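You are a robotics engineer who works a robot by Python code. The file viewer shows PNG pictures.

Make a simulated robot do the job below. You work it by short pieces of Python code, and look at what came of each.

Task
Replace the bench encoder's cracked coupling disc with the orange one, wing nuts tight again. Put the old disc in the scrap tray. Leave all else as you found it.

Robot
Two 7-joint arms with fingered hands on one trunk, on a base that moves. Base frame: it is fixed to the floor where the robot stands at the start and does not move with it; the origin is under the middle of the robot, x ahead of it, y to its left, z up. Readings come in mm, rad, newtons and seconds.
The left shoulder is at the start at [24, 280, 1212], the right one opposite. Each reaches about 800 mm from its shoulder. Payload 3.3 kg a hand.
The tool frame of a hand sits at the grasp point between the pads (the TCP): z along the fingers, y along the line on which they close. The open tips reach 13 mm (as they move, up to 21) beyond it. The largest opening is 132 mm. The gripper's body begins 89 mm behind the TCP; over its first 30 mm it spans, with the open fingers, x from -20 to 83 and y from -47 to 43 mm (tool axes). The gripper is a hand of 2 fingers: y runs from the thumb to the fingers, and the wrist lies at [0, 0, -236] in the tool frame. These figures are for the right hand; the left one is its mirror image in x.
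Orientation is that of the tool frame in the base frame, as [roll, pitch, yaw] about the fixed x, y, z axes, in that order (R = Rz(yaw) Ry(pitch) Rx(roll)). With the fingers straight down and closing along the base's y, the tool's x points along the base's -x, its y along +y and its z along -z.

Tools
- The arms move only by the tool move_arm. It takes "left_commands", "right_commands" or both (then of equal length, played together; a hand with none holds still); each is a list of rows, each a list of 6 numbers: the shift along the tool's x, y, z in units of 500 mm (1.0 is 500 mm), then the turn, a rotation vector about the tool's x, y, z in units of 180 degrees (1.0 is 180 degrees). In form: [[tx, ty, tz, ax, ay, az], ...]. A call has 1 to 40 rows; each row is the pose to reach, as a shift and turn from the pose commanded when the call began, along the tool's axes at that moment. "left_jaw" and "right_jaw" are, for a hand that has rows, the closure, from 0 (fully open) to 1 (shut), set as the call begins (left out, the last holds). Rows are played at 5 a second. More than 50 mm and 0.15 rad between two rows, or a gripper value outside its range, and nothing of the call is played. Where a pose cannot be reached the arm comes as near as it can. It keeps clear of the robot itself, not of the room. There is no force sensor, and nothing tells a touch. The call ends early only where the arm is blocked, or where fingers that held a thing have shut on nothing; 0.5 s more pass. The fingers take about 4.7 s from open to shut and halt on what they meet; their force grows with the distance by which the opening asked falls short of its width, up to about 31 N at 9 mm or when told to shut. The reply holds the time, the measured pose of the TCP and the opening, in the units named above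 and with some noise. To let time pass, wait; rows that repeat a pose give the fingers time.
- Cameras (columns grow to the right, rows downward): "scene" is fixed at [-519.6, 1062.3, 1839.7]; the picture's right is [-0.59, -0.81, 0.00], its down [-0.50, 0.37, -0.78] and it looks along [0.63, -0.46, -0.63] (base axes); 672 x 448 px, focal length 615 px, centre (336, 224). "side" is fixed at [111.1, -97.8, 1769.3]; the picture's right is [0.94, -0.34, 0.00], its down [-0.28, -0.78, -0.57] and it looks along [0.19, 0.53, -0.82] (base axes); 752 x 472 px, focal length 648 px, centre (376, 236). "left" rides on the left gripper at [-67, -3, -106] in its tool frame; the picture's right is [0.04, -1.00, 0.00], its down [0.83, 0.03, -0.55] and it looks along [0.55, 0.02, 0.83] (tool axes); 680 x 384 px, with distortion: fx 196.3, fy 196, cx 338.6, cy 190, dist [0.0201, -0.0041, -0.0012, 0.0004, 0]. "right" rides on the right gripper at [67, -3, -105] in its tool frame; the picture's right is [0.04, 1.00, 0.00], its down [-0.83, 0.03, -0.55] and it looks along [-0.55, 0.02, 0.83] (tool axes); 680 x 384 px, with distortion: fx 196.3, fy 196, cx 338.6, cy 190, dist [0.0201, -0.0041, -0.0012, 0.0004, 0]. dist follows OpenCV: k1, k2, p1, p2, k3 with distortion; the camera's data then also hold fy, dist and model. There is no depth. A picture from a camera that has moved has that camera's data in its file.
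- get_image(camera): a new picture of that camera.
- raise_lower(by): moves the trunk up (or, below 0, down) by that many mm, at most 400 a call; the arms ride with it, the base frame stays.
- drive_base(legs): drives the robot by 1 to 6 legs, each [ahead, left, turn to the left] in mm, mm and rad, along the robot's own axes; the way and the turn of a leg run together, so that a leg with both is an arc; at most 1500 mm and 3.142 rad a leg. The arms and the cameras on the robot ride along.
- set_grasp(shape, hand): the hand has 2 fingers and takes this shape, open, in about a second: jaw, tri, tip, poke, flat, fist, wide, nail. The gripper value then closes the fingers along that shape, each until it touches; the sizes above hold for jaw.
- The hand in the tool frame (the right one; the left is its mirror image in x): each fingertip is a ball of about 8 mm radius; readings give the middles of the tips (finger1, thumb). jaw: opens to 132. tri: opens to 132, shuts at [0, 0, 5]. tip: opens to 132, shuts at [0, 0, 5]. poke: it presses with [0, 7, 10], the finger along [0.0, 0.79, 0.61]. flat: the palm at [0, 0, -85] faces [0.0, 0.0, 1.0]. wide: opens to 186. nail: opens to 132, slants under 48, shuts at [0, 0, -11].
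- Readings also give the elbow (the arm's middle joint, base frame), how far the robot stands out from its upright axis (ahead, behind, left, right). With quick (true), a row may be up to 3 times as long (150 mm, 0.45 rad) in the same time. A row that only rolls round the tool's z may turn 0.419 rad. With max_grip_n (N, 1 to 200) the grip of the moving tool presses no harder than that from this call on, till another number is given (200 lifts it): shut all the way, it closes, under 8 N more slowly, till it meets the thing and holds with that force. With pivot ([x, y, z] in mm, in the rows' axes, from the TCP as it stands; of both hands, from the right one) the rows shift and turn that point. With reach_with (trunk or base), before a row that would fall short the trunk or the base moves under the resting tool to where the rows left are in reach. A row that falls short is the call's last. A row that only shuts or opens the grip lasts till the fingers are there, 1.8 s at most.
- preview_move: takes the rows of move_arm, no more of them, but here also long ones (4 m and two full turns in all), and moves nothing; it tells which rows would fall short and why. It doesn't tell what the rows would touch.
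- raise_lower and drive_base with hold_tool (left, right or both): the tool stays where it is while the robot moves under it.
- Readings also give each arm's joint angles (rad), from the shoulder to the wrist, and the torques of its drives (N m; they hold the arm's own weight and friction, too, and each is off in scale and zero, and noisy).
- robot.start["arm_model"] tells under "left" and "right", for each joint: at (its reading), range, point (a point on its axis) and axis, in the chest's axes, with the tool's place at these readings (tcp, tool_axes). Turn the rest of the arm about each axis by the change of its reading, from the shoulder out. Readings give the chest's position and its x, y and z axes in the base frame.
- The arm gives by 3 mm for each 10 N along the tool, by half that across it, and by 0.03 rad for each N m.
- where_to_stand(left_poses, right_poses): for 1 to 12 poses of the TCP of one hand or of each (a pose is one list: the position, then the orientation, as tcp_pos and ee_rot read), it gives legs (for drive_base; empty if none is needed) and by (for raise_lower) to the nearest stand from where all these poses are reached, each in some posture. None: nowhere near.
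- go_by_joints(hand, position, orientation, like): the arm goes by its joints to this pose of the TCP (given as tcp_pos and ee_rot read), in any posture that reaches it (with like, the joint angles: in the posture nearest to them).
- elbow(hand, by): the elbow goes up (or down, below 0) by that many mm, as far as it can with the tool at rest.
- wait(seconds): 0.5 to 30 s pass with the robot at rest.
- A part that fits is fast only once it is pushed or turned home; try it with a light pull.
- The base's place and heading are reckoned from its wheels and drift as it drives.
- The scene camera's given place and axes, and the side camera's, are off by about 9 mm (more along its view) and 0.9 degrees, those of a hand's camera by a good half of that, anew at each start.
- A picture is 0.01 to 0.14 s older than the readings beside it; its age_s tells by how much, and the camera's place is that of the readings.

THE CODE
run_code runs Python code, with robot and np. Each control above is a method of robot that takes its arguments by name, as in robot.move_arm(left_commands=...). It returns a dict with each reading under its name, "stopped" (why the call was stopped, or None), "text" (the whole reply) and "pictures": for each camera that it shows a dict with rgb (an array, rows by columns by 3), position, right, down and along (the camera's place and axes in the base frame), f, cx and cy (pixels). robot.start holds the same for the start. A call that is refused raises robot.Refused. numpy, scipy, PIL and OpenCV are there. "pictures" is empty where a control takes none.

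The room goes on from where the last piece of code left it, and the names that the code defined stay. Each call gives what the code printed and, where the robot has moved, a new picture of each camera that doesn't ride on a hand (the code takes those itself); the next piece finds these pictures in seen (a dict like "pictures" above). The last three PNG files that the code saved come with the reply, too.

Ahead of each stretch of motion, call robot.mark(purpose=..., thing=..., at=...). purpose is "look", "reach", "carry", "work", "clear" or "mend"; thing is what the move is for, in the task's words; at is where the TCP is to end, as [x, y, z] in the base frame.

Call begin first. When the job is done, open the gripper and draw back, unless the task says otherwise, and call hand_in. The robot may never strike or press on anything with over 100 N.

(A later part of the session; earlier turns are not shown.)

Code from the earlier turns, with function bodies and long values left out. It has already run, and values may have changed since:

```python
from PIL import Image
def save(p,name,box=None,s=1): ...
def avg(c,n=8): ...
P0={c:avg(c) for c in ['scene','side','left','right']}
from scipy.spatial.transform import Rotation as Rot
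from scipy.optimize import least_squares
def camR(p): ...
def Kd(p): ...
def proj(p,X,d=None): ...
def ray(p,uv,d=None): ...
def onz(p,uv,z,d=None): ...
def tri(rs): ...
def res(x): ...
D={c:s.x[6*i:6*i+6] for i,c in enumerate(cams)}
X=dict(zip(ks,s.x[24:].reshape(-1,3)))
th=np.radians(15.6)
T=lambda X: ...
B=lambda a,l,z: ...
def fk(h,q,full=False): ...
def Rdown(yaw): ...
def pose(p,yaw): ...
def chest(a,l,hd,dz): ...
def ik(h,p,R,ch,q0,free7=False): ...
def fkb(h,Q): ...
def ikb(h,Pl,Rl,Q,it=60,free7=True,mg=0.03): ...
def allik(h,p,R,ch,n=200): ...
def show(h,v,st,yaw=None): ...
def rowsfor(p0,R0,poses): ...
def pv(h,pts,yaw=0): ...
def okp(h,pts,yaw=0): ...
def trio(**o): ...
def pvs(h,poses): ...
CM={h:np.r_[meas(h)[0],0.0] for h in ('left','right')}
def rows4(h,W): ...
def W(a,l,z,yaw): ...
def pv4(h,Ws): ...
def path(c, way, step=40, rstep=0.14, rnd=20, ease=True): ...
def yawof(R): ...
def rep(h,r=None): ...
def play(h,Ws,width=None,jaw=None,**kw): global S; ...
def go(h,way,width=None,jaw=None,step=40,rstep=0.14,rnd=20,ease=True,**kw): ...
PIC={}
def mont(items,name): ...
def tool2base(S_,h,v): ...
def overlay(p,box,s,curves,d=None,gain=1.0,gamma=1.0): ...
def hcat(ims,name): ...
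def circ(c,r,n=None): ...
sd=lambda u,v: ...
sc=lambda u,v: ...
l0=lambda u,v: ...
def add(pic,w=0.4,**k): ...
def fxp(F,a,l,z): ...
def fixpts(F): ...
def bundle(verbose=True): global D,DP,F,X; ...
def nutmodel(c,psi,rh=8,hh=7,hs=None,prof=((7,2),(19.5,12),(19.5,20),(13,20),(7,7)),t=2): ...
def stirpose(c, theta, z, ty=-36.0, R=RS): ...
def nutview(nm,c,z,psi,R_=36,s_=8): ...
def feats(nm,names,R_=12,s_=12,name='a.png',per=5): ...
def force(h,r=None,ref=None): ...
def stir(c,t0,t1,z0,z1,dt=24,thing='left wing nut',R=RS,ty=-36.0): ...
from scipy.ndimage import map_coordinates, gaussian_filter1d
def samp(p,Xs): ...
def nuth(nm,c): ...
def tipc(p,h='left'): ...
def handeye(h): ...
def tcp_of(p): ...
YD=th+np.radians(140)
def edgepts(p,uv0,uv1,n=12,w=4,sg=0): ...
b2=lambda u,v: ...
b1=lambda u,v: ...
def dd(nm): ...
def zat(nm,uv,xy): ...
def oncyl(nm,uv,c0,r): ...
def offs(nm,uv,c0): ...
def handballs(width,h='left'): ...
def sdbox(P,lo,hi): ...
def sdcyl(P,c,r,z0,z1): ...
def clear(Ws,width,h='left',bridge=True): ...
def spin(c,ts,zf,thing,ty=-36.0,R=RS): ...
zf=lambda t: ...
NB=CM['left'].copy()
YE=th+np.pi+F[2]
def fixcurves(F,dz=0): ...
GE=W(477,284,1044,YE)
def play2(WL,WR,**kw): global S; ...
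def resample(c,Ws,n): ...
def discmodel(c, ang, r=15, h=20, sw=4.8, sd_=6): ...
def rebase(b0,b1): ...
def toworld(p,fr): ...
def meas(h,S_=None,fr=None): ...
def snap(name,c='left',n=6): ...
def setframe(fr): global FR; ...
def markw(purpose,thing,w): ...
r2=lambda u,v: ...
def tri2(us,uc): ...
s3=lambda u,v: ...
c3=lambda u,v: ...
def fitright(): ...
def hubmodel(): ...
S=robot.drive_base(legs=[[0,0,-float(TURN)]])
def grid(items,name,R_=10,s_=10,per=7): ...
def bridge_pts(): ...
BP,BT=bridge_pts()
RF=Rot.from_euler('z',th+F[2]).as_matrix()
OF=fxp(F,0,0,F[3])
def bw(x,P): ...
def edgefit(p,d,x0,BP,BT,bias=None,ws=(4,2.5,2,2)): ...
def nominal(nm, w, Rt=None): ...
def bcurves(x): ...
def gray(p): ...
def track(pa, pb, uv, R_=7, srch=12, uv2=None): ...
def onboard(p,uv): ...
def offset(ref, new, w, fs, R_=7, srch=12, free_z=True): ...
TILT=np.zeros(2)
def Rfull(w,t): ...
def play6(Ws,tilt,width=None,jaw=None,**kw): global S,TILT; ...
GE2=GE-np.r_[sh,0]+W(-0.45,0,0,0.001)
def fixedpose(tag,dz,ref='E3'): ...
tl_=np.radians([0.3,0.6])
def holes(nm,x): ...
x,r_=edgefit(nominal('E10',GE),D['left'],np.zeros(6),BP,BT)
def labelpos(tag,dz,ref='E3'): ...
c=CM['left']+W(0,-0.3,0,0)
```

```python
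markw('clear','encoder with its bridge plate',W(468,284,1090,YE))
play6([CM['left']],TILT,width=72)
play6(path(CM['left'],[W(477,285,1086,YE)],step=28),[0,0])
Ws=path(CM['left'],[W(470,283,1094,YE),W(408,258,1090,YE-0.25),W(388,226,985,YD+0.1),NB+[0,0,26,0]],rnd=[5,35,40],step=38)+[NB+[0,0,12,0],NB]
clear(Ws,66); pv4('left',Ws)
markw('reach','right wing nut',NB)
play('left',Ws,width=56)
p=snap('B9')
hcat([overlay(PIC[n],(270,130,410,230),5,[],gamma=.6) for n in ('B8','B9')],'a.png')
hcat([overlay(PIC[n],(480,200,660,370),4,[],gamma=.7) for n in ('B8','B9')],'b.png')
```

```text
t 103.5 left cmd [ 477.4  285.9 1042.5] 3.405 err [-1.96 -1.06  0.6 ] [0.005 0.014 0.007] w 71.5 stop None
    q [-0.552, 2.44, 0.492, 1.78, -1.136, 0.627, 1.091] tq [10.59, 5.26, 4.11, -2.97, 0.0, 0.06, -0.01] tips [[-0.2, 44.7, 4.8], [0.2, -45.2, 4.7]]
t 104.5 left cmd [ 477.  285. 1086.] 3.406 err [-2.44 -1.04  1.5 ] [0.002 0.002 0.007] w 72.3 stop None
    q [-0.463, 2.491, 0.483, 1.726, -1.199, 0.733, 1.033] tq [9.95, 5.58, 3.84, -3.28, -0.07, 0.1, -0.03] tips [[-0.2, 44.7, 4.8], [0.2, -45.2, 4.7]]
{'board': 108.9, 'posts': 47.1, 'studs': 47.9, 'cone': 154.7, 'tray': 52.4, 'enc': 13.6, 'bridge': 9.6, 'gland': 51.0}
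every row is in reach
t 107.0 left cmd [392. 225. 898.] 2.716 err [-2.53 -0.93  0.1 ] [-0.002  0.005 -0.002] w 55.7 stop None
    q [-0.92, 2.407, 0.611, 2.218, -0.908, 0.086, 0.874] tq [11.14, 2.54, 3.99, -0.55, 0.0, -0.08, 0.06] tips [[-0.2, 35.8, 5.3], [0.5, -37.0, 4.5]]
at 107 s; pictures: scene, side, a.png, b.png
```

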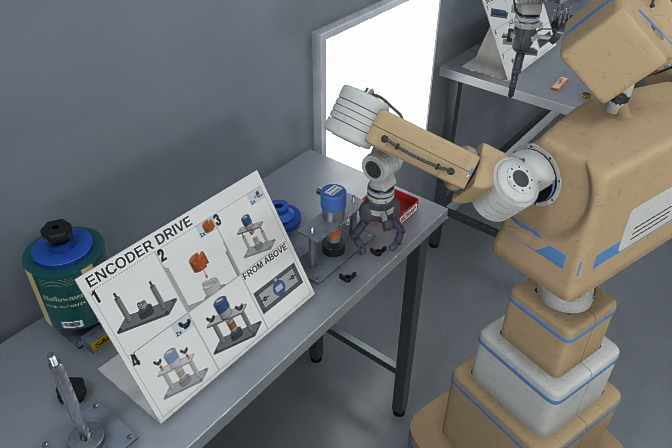

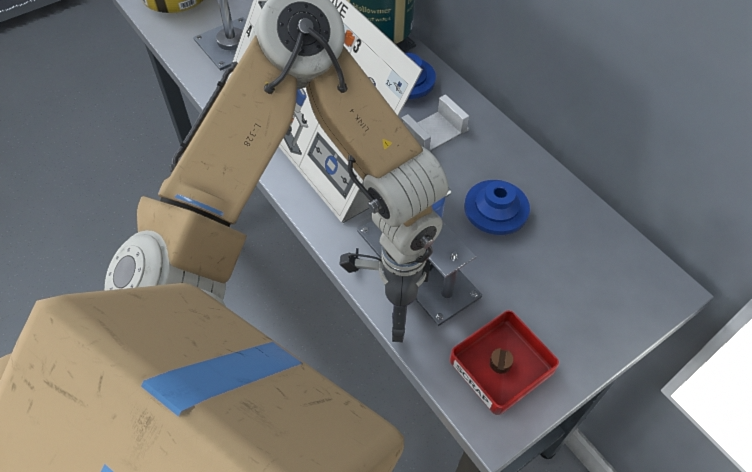

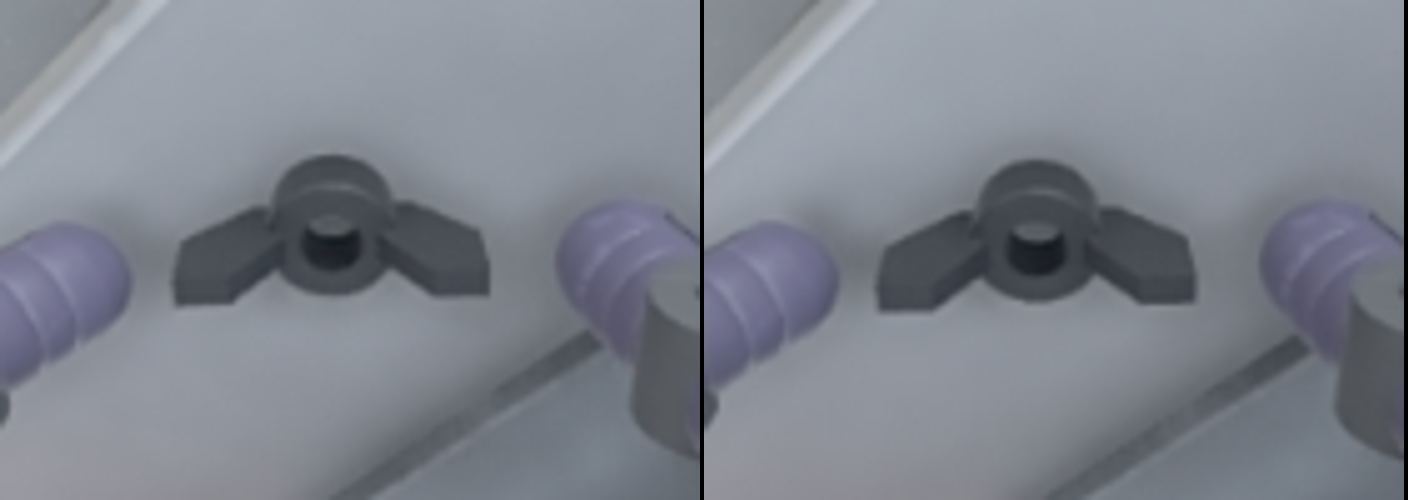

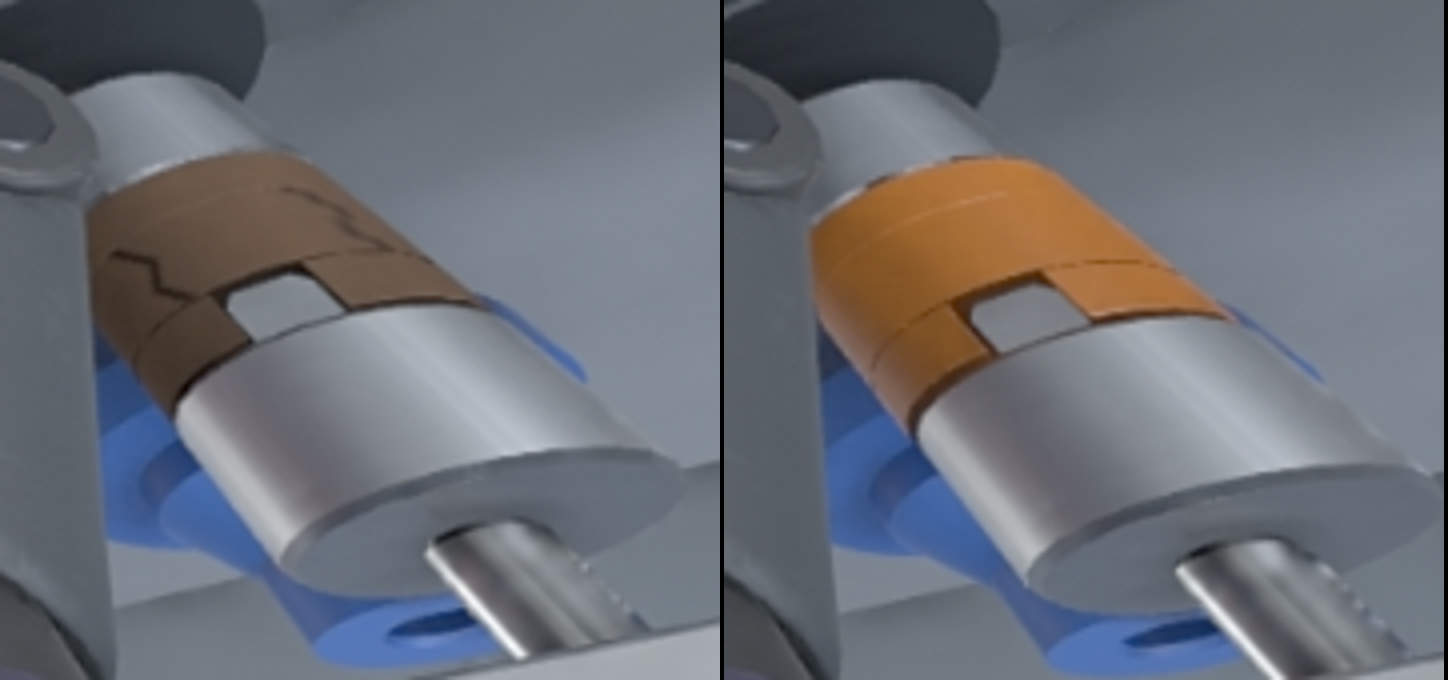

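```python
fsB=[(337,176,888),(526,31,888),(343,241,891),(329,238,885),(654,48,891),(146,287,880),(272,254,881),(585,140,885),(349,327,908),(490,185,900)]
o=offset('B8','B9',NB,fsB,srch=6)
w=NB-W(*o)+W(0.2,-0.6,0.3,0)
play('left',[w]*5,jaw=1,max_grip_n=9)
p=snap('B10')
hcat([overlay(PIC[n],(270,130,410,230),5,[],gamma=.6) for n in ('B6','B10')],'a.png')
```

```text
offset a,l,z,yaw [-0.247 -0.176 -1.404 -0.001] res [ 0.2 -0.1  0.5 -0.   0.1  0.1  0.   0.2 -0.5  0.1 -1.   0.7  0.1  0.3 -0.3 -0.6  0.1  0.1  0.  -0.4 -0.2] ncc [0.99 0.98 0.95 0.99 0.97 0.99 1.   0.99 0.99 0.89]
t 108.4 left cmd [392.4 224.6 899.7] 2.717 err [-2.03 -0.45  2.29] [-0.003  0.004 -0.   ] w 35.9 stop None
    q [-0.915, 2.409, 0.613, 2.22, -0.909, 0.091, 0.88] tq [10.46, 3.0, 4.05, -0.84, -0.01, 0.0, 0.0] tips [[0.1, 24.1, 4.6], [0.0, -25.9, 5.5]]
at 108 s; pictures: scene, side, a.png
```

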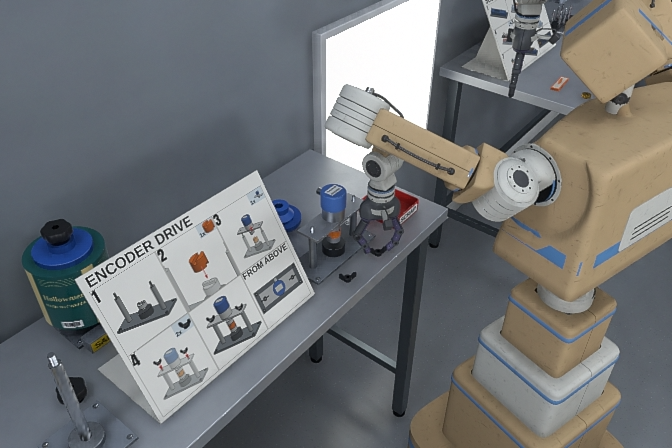

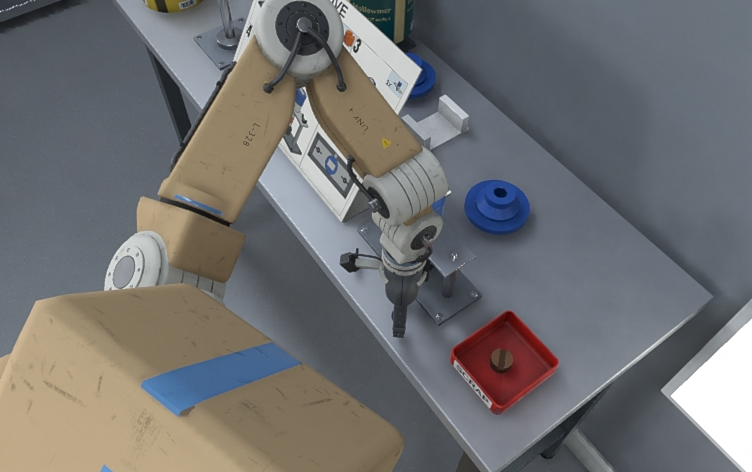

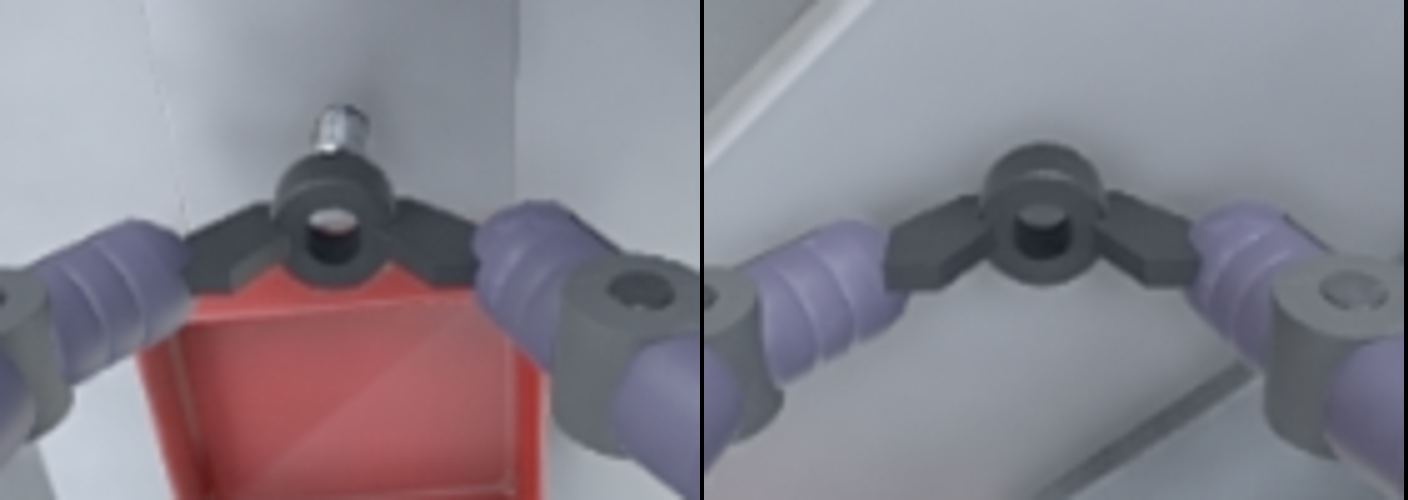

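```python
def segs(L):
    P=[];Tn=[]
    for a,b,n in L:
        a=np.array(a,float);b=np.array(b,float)
        for t in np.linspace(0,1,n): P.append(a+t*(b-a)); Tn.append((b-a)/np.linalg.norm(b-a))
    return P,Tn
def arc(r,z,a0,a1,n,c=(0,0)):
    t=np.radians(np.linspace(a0,a1,n)); return list(np.c_[c[0]+r*np.cos(t),c[1]+r*np.sin(t),z+0*t]),list(np.c_[-np.sin(t),np.cos(t),0*t])
# nut frame: x toward the camera, y along the wings, z up from its base
P_,T_=segs([((-2,s*14,20),(-2,s*18.5,20),5) for s in (1,-1)]+[((2,s*10.5,4.2),(2,s*17.5,10.3),7) for s in (1,-1)]+[((-2,s*9.8,13),(-2,s*12.3,18.5),4) for s in (1,-1)])
for a_ in (arc(8.8,0,-65,65,16),arc(8.0,8.7,130,230,12)): P_+=a_[0];T_+=a_[1]
NP_,NT_=np.array(P_),np.array(T_)
WN=np.r_[OF+[0,0,19.5],th+F[2]]
def nutfit(nm,bias=None,x0=np.zeros(6)): return edgefit(nominal(nm,WN),D['left'],x0,NP_,NT_,bias,ws=(3,2,1.5))
for n in ('A7','B4','A12','B8','B9','B10','A9','B6'):
    x,r_=nutfit(n); print(n,x[:3].round(2),np.degrees(x[3:]).round(1),np.median(np.abs(r_)).round(2))
YT=th+np.radians(128)
Ws=path(CM['left'],[W(390,224,1050,YD-0.1),W(476,209.5,1062,YT),W(476,209.5,1054,YT)],rnd=[28,5],step=35); clear(Ws+[W(476,209.5,1015,y) for y in np.linspace(YT,YT-1.35,8)],36); pv4('left',Ws)
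markw('carry','right wing nut',W(476,209.5,1016,YT))
play('left',[CM['left']+[0,0,8,0]]+Ws)
p=snap('B11'); x,r_=nutfit('B11'); print(x[:3].round(2),np.degrees(x[3:]).round(1))
hcat([overlay(nominal('B11',CM['left']),(260,80,420,220),8,fixcurves(F)[:3],D['left'],gamma=.7)],'a.png')
```

```text
A7 [ 4.04 -1.21  7.08] [-4.1  3.5  1. ] 0.14
B4 [4.26 0.17 5.93] [-3.3  2.9  1.7] 0.18
A12 [ 3.65 -0.5   8.03] [-4.4  3.5  2. ] 0.11
B8 [3.81 0.2  8.55] [-3.9  3.4  2.3] 0.18
B9 [3.81 0.5  9.98] [ 4.2  3.1 -3.3] 0.11
B10 [ 5.32 -0.77  8.32] [-3.4  3.   0.3] 0.15
A9 [ 3.72 -0.23  7.33] [ 3.8  4.1 -4.1] 0.22
B6 [ 3.24 -0.01  6.23] [-4.   4.   1.6] 0.11
{'board': 135.2, 'posts': 21.5, 'studs': 13.6, 'cone': 117.8, 'tray': 60.1, 'enc': 8.2, 'bridge': 10.0, 'gland': 26.8}
every row is in reach
t 109.5 left cmd [ 476.   209.5 1054. ] 2.506 err [ -86.25   14.08 -107.9 ] [0.004 0.003 0.181] w 6.7 stop stopped in row 3 (left hand): the held thing left the tool; the commanded pose is now the measured one
    q [-0.761, 2.407, 0.635, 2.25, -0.97, 0.234, 0.871] tq [9.69, 3.93, 3.87, -1.62, -0.05, 0.09, -0.03] tips [[-0.5, 12.3, 6.1], [0.0, -12.1, 5.0]]
[11.53 -1.1  19.04] [-18.5   4.1  13.1]
at 110 s; pictures: scene, side, a.png
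```

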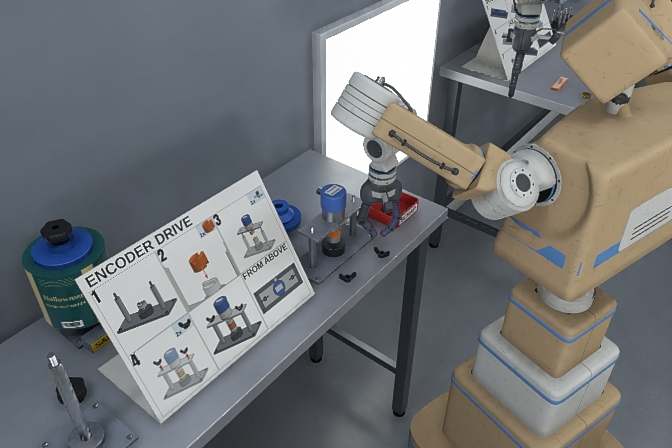

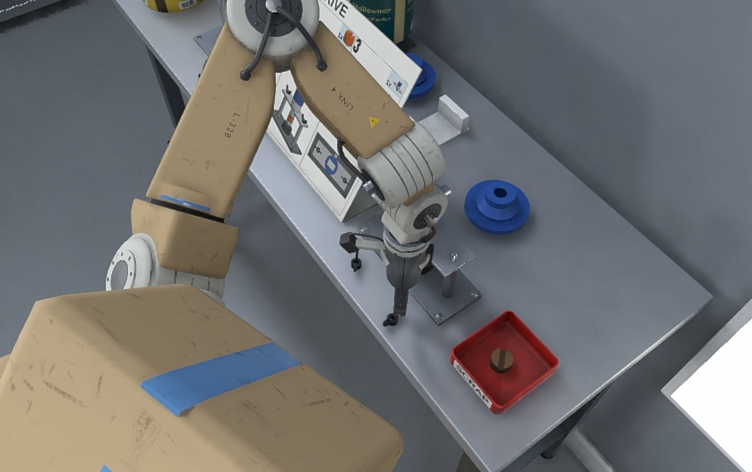

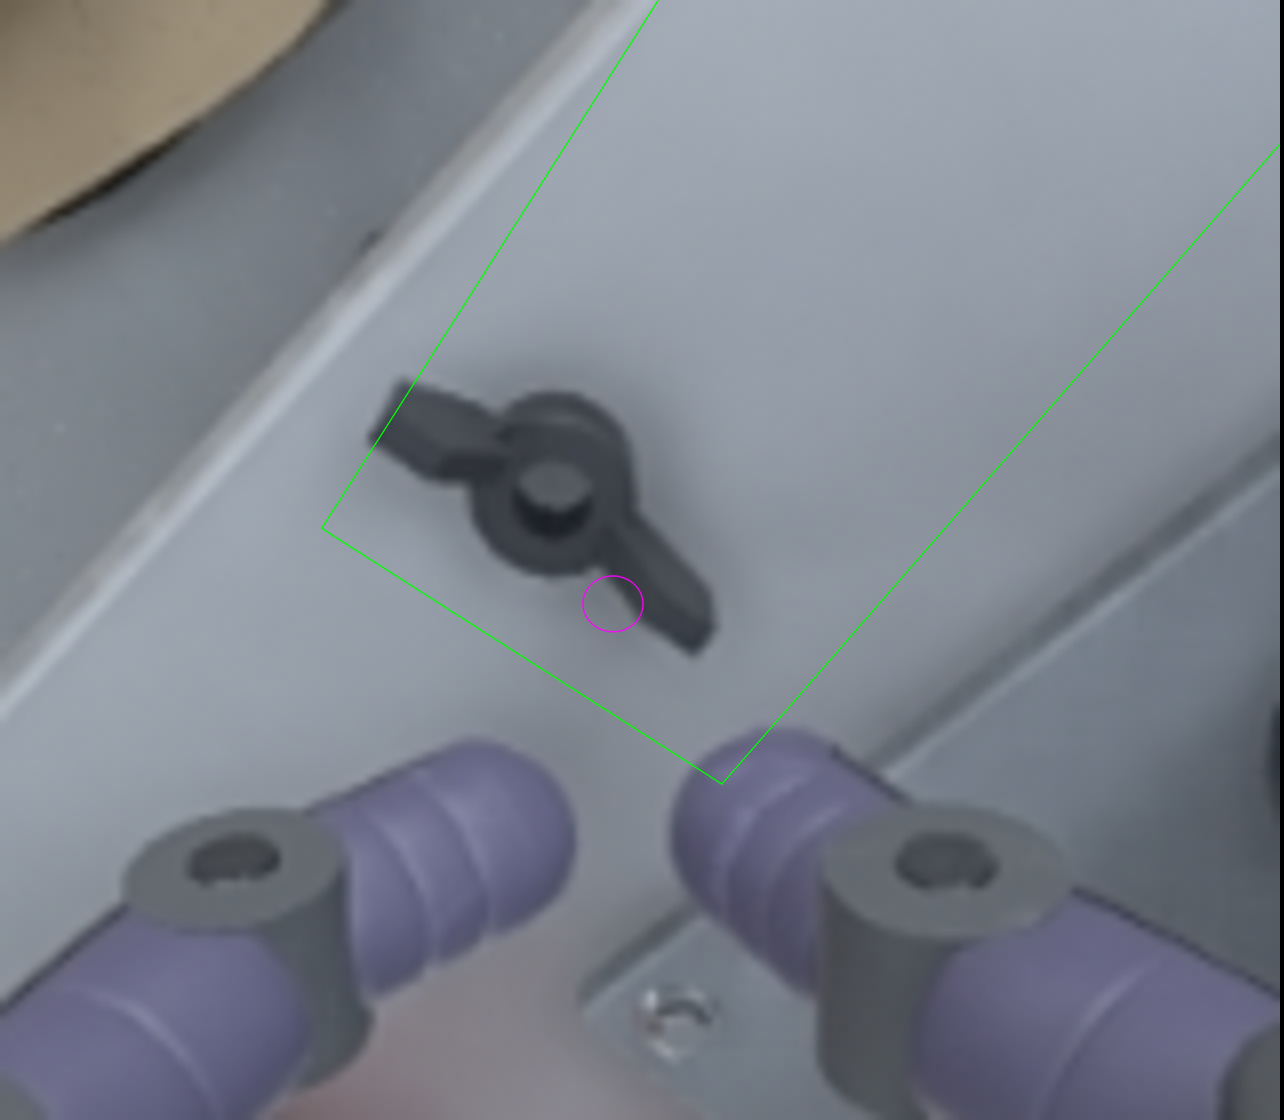

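```python
pm,Rm=meas('left'); CM['left']=np.r_[pm,yawof(Rm)]; e=T(Rot.from_matrix(Rm@Rdown(CM['left'][3]).T).as_rotvec()); TILT=e[:2]; print(T(pm),CM['left'][3],TILT)
Image.fromarray(np.concatenate([np.concatenate([overlay(PIC[n],(280,152,396,204),6.5,[],gamma=.5) for n in row],1) for row in (('A7','A9'),('B4','B6'),('B8','B7'),('B9','B10'))],0)).save('a.png')
```

```text
[389.751 223.581 946.095] 2.6871496921474067 [0.004 0.003]
at 110 s; pictures: a.png
```

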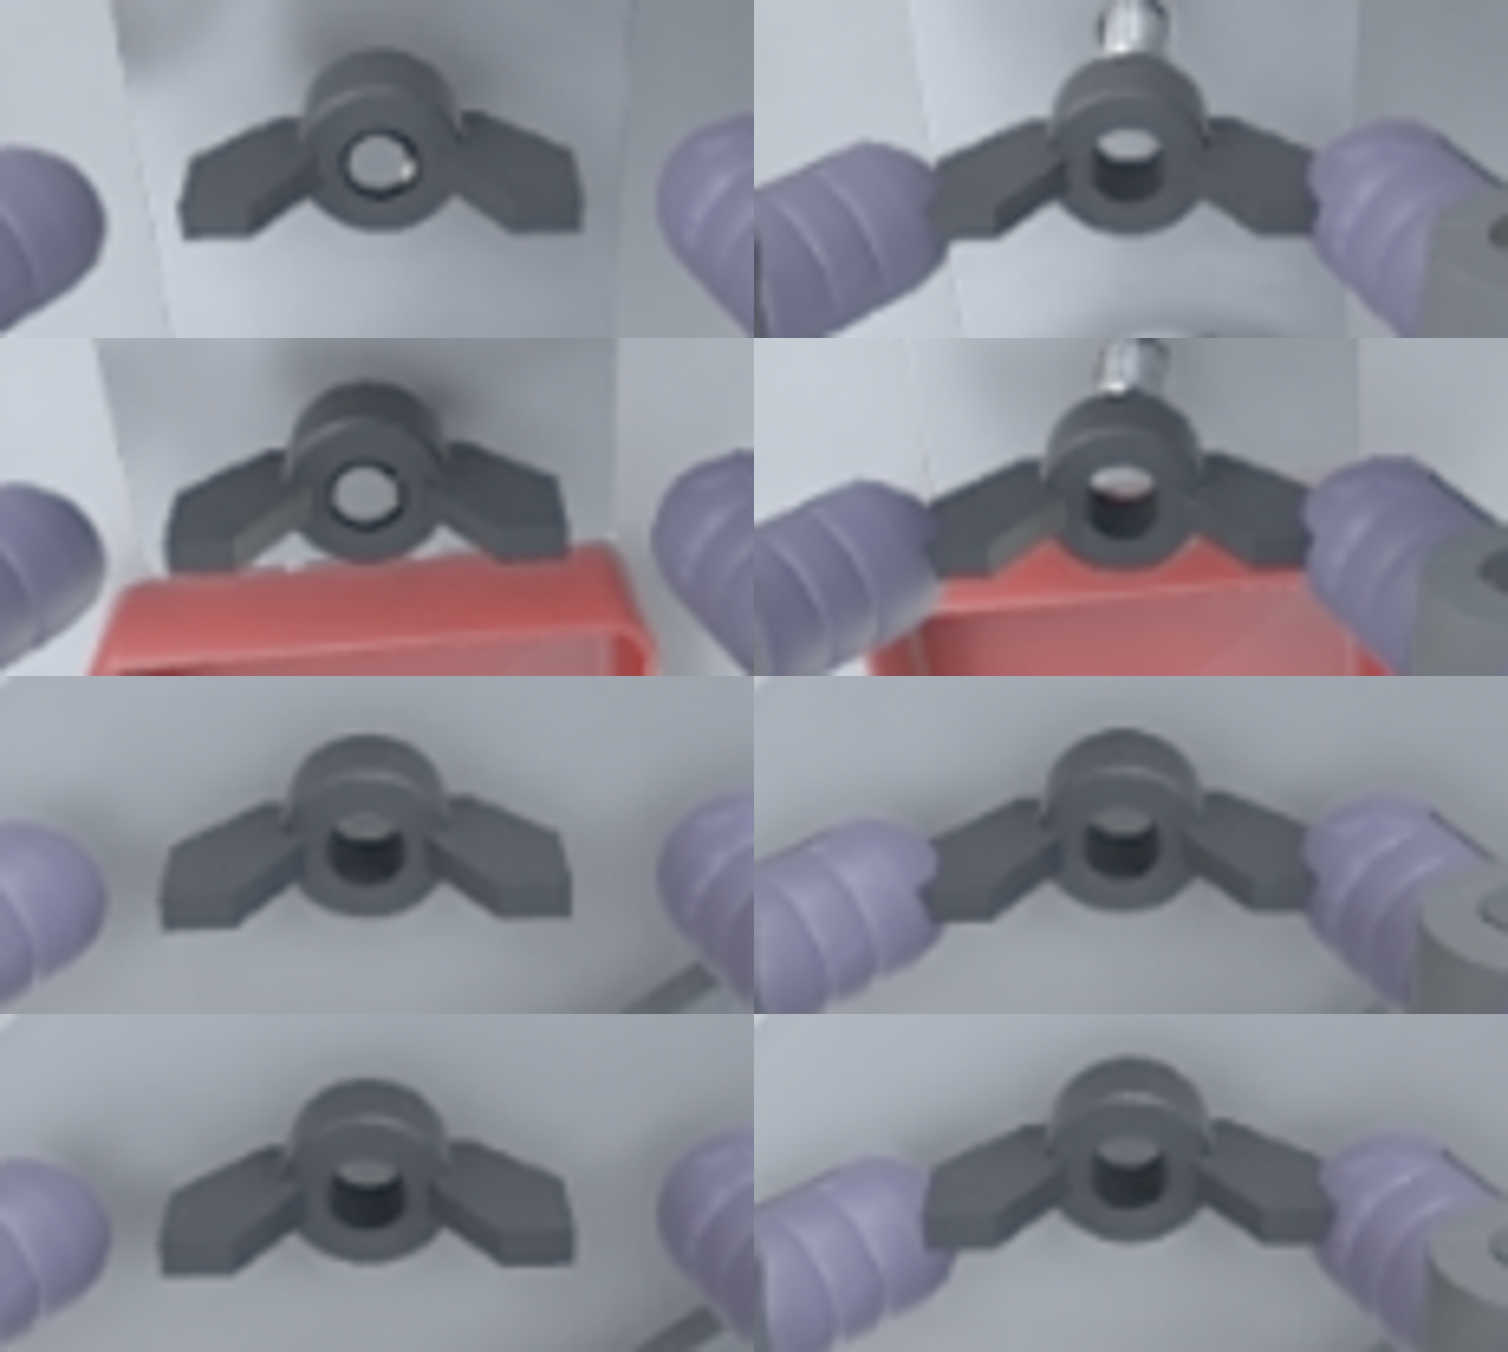

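```python
p=PIC['B11']; k=lambda u,v:(260+u/8,80+v/8)
cn=T(onz(p,k(553,503),888.7,D['left'])); w1=T(onz(p,k(376,424),900,D['left'])); w2=T(onz(p,k(705,645),900,D['left']))
sc_=T(onz(p,k(678,1032),891.1,D['left'])); print(cn,w1,w2,(w1+w2)/2,np.linalg.norm(w1-w2),sc_,T(X['scFR']))
d_=w1-w2; phi=np.arctan2(-d_[0],d_[1]); print(np.degrees(phi))
for n in ('A7','B4','A12','B8','B9','B10','A9','B6'):
    print(n,T(onz(PIC[n],(338,177),888.7,D['left'])-meas('left',PIC[n]['S'],PIC[n].get('fr',np.zeros(4)))[0]).round(1))
NB2=W(cn[0],cn[1],902,th+phi)
Ws=path(CM['left'],[NB2+[0,0,30,0]],step=20,rstep=0.12); clear(Ws+[NB2],56); print(len(Ws))
markw('mend','right wing nut',NB2)
play6(Ws,[0,0],width=56)
p=snap('B12')
def nutov(nm,c,psi,box,s_):
    return overlay(nominal(nm,PIC[nm]['CM']['left']-[0,0,ZB,0]),box,s_,nutmodel(c,psi,rh=8.6,hh=8.7),D['left'],gamma=.6)
ZB=1.2
hcat([nutov('B12',B(cn[0],cn[1],880),phi,(280,110,396,204),10)],'a.png')
```

```text
[378.773 222.495 888.7  ] [358.674 219.134 900.   ] [398.272 226.068 900.   ] [378.473 222.601 900.   ] 40.20086207334642 [439.751 183.239 891.1  ] [440.173 184.491 891.093]
99.93194581923301
A7 [  -3.2  -67.  -129.1]
B4 [  -7.   -66.6 -129.1]
A12 [ -1.9   0.5 -11.8]
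B8 [ -1.1  -0.8 -11.2]
B9 [-1.1  0.8 -9.4]
B10 [ -1.4  -1.2 -13.3]
A9 [  -4.9  -77.3 -149.9]
B6 [  -6.   -79.1 -149.4]
{'board': 145.0, 'posts': 30.0, 'studs': 34.0, 'cone': 156.9, 'tray': 68.4, 'enc': 14.4, 'bridge': 4.4, 'gland': 71.8}
7
t 112.1 left cmd [378.8 222.5 932. ] 2.016 err [0.15 1.66 0.2 ] [ 0.005  0.002 -0.   ] w 54.6 stop None
    q [-0.778, 2.426, 0.593, 2.3, -0.916, 0.164, 0.243] tq [9.89, 2.86, 3.64, -1.42, 0.06, -0.07, -0.03] tips [[0.0, 35.8, 5.8], [0.1, -35.3, 4.2]]
at 112 s; pictures: scene, side, a.png
```

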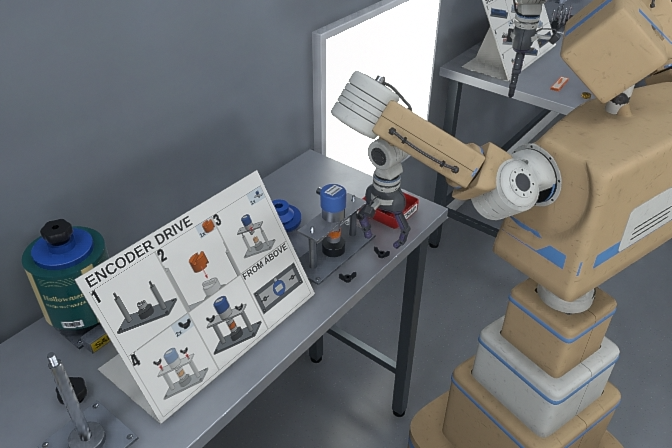

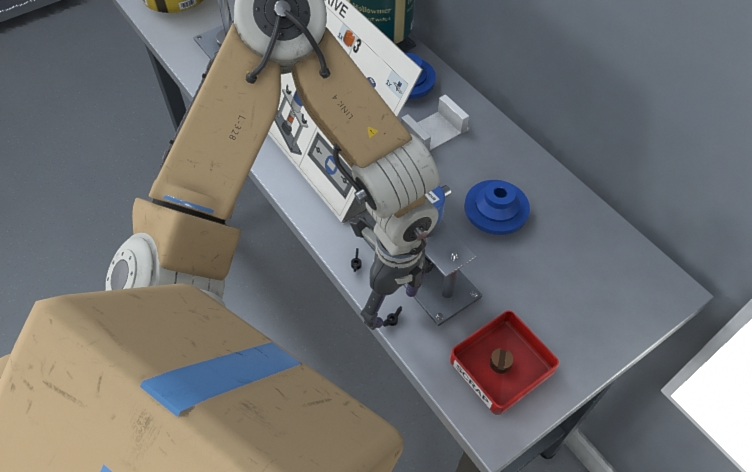

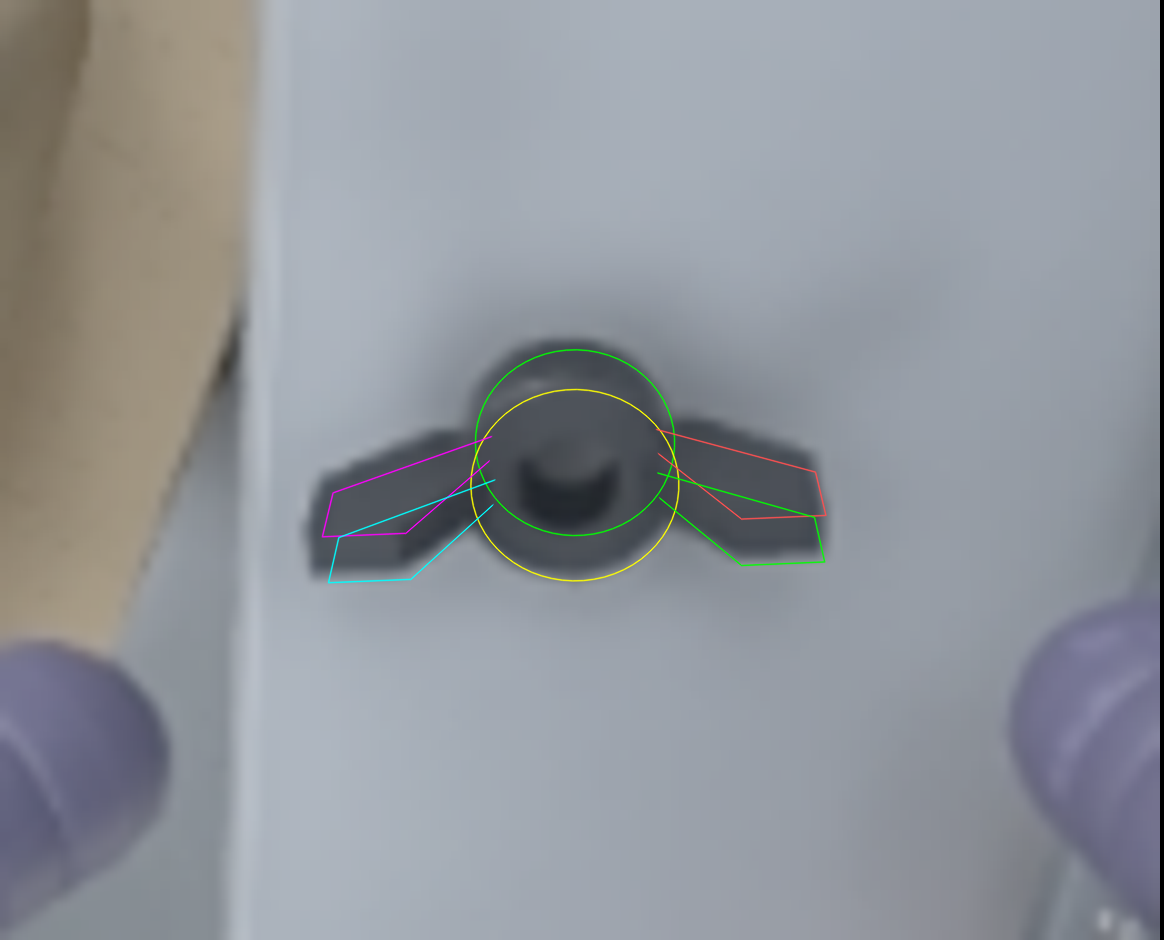

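```python
P_,T_=segs([((-2,s*14,20),(-2,s*18.5,20),5) for s in (1,-1)]+[((2,s*11.5,4.6),(2,s*18,10.3),7) for s in (1,-1)]+[((-2,s*9.8,13),(-2,s*12.3,18.5),4) for s in (1,-1)]+[((2,s*20,14),(2,s*20,19.5),7) for s in (1,-1)]+[((1.6,s*20,20),(-1,s*20,20),5) for s in (1,-1)])
for a_ in (arc(8.8,0,-65,65,16),arc(8.0,8.7,130,230,12)): P_+=a_[0];T_+=a_[1]
NP_,NT_=np.array(P_),np.array(T_)
def edgefit2(p,d,x0,BP,BT,bias=None,ws=(3,2,1.5),prior=np.zeros(6),xp=np.zeros(6)):
    x=np.array(x0,float); G=p['rgb']
    for w in ws:
        uv=proj(p,bw(x,BP),d); t=proj(p,bw(x,BP+.1*BT),d)-uv; t/=np.linalg.norm(t,axis=1,keepdims=True); n=np.c_[-t[:,1],t[:,0]]; s=np.arange(-w-2,w+2,.04); g=0
        for ch_ in range(3):
            I=np.mean([map_coordinates(G[...,ch_],[uv[:,1,None]+k*t[:,1,None]+s*n[:,1,None]-.5,uv[:,0,None]+k*t[:,0,None]+s*n[:,0,None]-.5],order=1) for k in (-.5,0,.5)],0)
            g=g+gaussian_filter1d(I,18,axis=1,order=1)**2
        g[:,np.abs(s)>w]=0; obs=uv+n*s[g.argmax(1)][:,None]; b=0 if bias is None else bias
        f=lambda x:((obs-proj(p,bw(x,BP),d))*n).sum(1)-b
        x=least_squares(lambda x:np.r_[f(x),(x-xp)*prior],x,loss='soft_l1',f_scale=.3,x_scale='jac').x
    return x,f(x)
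WN=np.r_[OF+[0,0,19.5],th+F[2]]; UP=np.array([0,0,0,3e3,3e3,0])
def nutfit(nm,prior=UP,bias=None): return edgefit2(nominal(nm,WN),D['left'],np.zeros(6),NP_,NT_,bias,prior=prior)
NBI=np.mean([nutfit(n)[1] for n in ('A12','B8','B9')],0)
NB2=NB2+W(-0.6,0.9,0,0)
go('left',[NB2],step=18)
p=snap('B13')
for n in ('A7','B4','A12','B8','B9','B10','B13'):
    x,r_=nutfit(n,bias=NBI); print(n,x[:3].round(2),np.degrees(x[3:]).round(1),np.median(np.abs(r_)).round(2))
Image.fromarray(np.concatenate([np.concatenate([overlay(PIC[n],(280,152,396,204),6.5,[],gamma=.5) for n in row],1) for row in (('A7','B13'),)],0)).save('a.png')
```

```text
t 113.1 left cmd [378.2 223.4 902. ] 2.016 err [-0.13  0.59  0.8 ] [ 0.007  0.003 -0.   ] w 54.7 stop None
    q [-0.881, 2.436, 0.571, 2.276, -0.874, 0.07, 0.227] tq [10.56, 3.19, 3.79, -0.5, 0.03, -0.09, 0.03] tips [[0.0, 35.8, 5.8], [0.1, -35.3, 4.2]]
A7 [ 1.13 -0.89  0.81] [ 0.  -0.  -1.3] 0.07
B4 [1.81 0.54 0.54] [-0. -0. -0.] 0.09
A12 [ 1.45 -0.08  3.01] [-0.  0. -1.] 0.04
B8 [1.49 0.6  3.37] [ 0.   0.  -0.3] 0.03
B9 [1.42 0.47 4.84] [-0.  -0.  -0.4] 0.04
B10 [ 2.89 -0.34  2.92] [-0.  -0.  -1.5] 0.06
B13 [0.28 0.44 0.55] [0.  0.  0.3] 0.04
at 113 s; pictures: scene, side, a.png
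```

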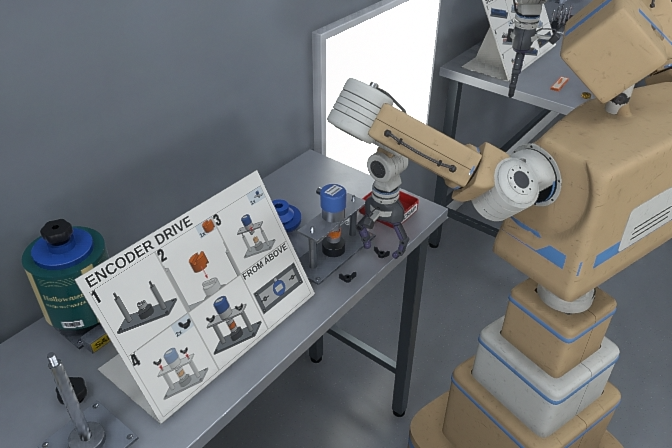

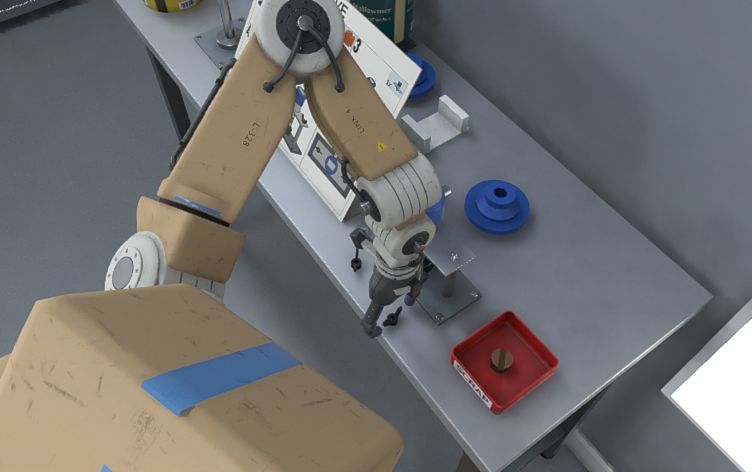

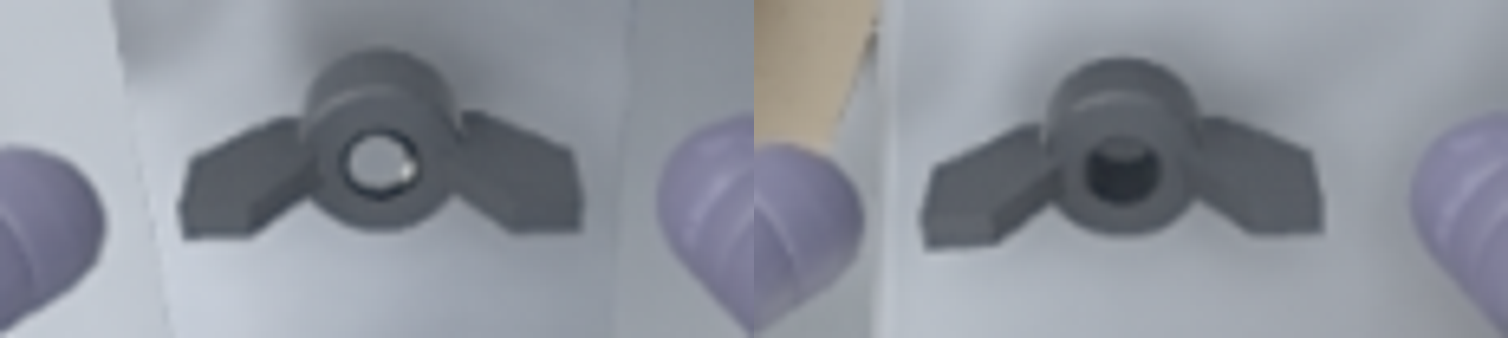

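```python
play('left',[CM['left']],jaw=1,max_grip_n=8)
p=snap('B14')
Image.fromarray(np.concatenate([overlay(PIC[n],(280,152,396,204),6.5,[],gamma=.5) for n in ('A9','B14')],1)).save('a.png')
```

```text
t 114.5 left cmd [378.2 223.4 902. ] 2.016 err [0.01 0.34 1.1 ] [ 0.005  0.002 -0.   ] w 34.3 stop None
    q [-0.88, 2.436, 0.571, 2.276, -0.873, 0.07, 0.227] tq [10.23, 3.06, 3.79, -0.77, -0.02, -0.01, 0.01] tips [[-0.6, 25.7, 4.9], [0.1, -26.1, 5.7]]
at 115 s; pictures: scene, side, a.png
```

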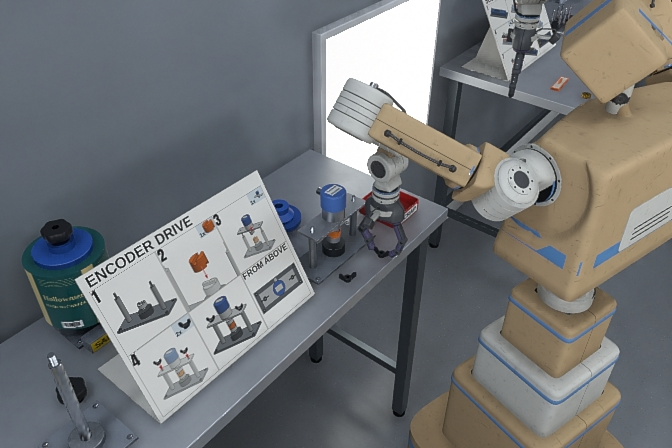

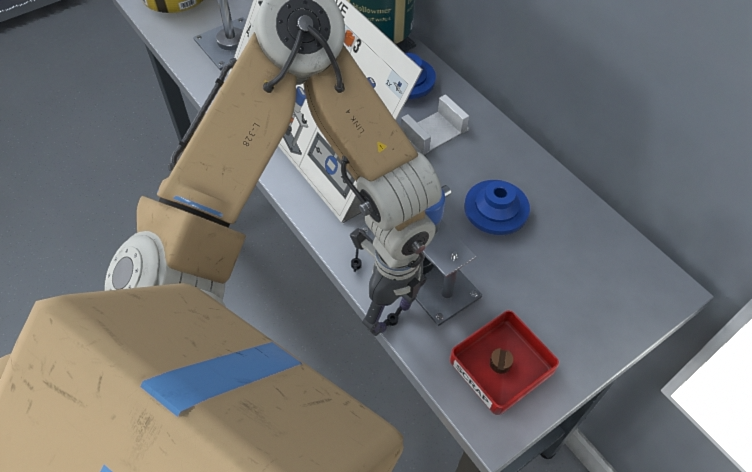

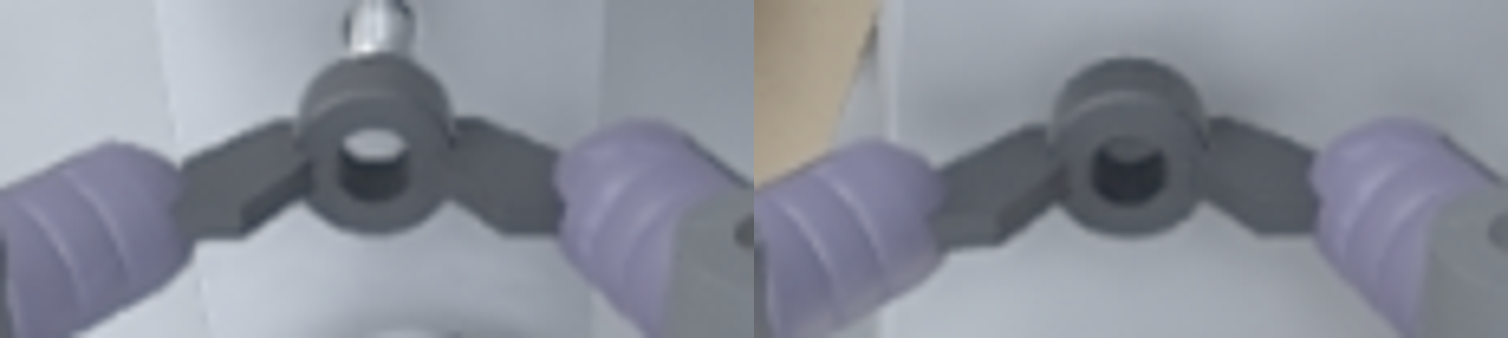

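```python
c0=CM['left']
Ws=[c0+[0,0,6,0],c0+[0,0,18,0]]+path(c0+[0,0,18,0],[W(380,212,1054,YT-0.15),W(476,209.5,1054,YT)],rnd=[35],step=33); clear(Ws,36); pv4('left',Ws)
markw('carry','right wing nut',W(476,209.5,1016,YT))
play('left',Ws)
p=snap('B15')
hcat([overlay(nominal('B15',CM['left']),(260,80,420,220),8,fixcurves(F)[:3],D['left'],gamma=.7)],'a.png')
```

```text
{'board': 146.5, 'posts': 35.1, 'studs': 37.0, 'cone': 143.2, 'tray': 83.6, 'enc': 13.3, 'bridge': 10.7, 'gland': 35.5}
every row is in reach
t 117.0 left cmd [ 476.   209.5 1054. ] 2.506 err [ 0.59  1.45 -0.1 ] [-0.003  0.001 -0.005] w 34.3 stop None
    q [-0.682, 2.538, 0.756, 1.749, -1.211, 0.627, 0.342] tq [12.43, 2.94, 4.64, -2.58, 0.08, -0.08, 0.04] tips [[-0.6, 25.7, 4.9], [0.1, -24.5, 5.2]]
at 117 s; pictures: scene, side, a.png
```

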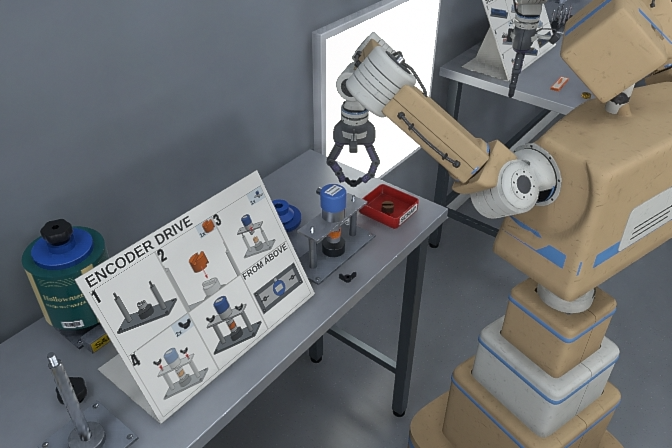

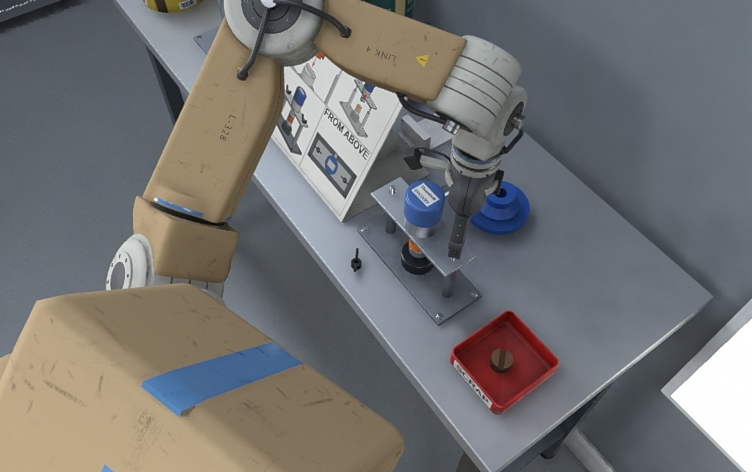

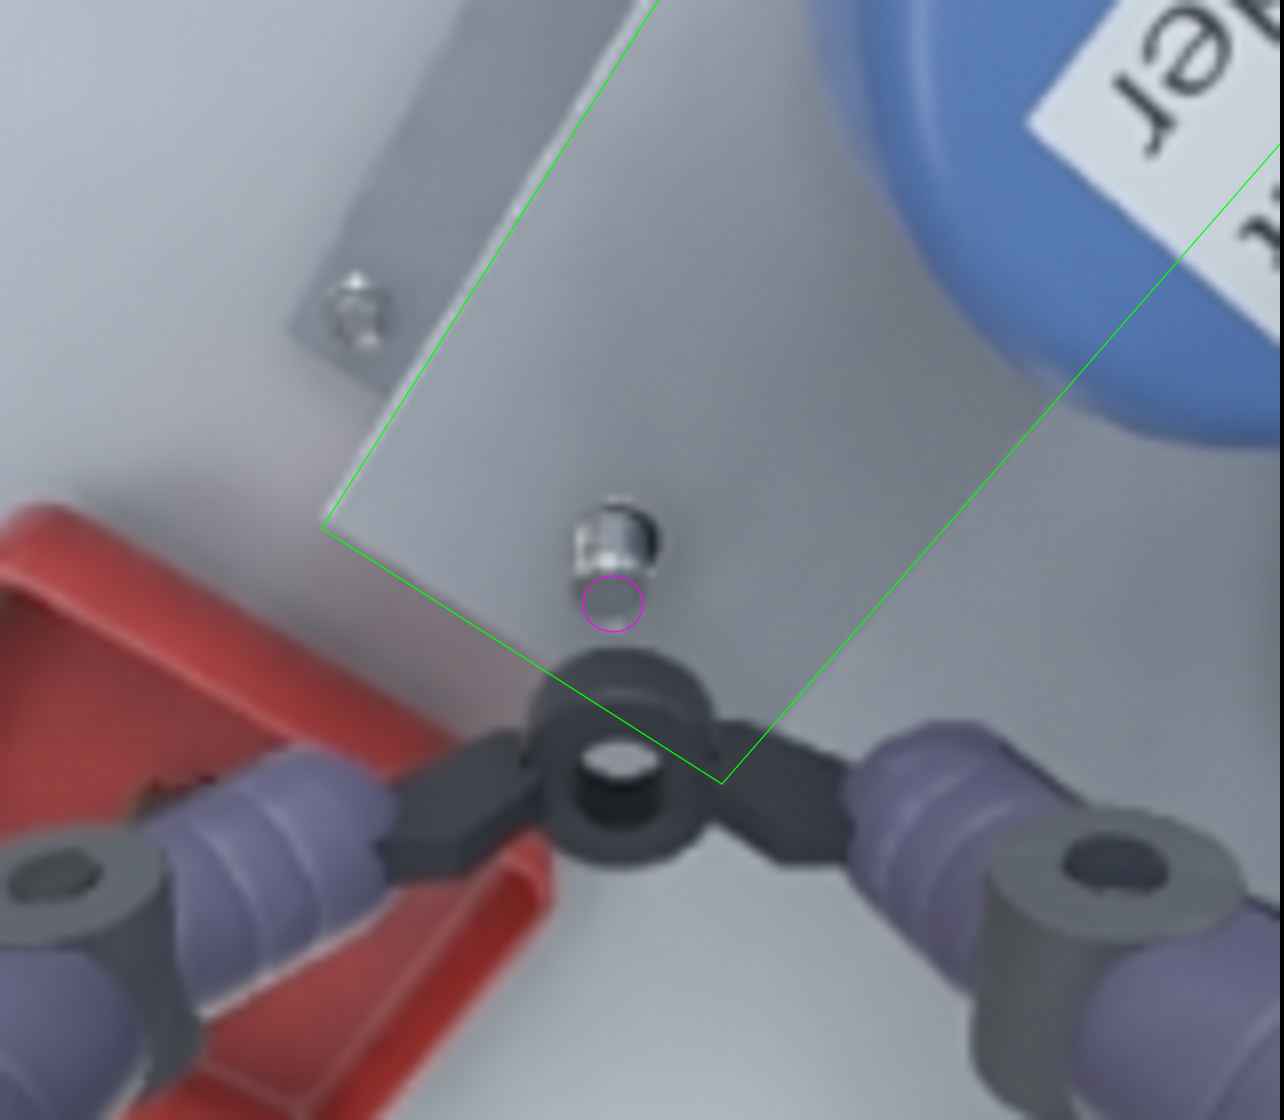

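```python
for n,uv,z in (('A7',(280+378/6.5,152+162/6.5),.81),('B4',(280+364/6.5,152+(495-338)/6.5),.54)):
    print(n,RF.T@(onz(nominal(n,WN),uv,OF[2]+z+8.6,D['left'])-OF))
IB=W(474.9,209.1,1016,YT)
play('left',[IB+[0,0,z,0] for z in (26,16,11,8,5.5)])
p=snap('B16')
hcat([overlay(nominal('B16',CM['left']),(270,110,410,230),6,cs,D['left'],gamma=.6) for cs in ([],fixcurves(F)[:3])],'a.png')
```

```text
A7 [ 1.122 -0.603  9.41 ]
B4 [1.647 0.857 9.14 ]
t 118.3 left cmd [ 474.9  209.1 1021.5] 2.506 err [ 0.07 -0.3   1.7 ] [-0.002 -0.001 -0.005] w 34.3 stop None
    q [-0.745, 2.515, 0.75, 1.798, -1.152, 0.541, 0.393] tq [12.22, 2.82, 4.73, -2.31, 0.06, -0.1, 0.04] tips [[-0.6, 25.7, 4.9], [0.1, -24.5, 5.2]]
at 118 s; pictures: scene, side, a.png
```

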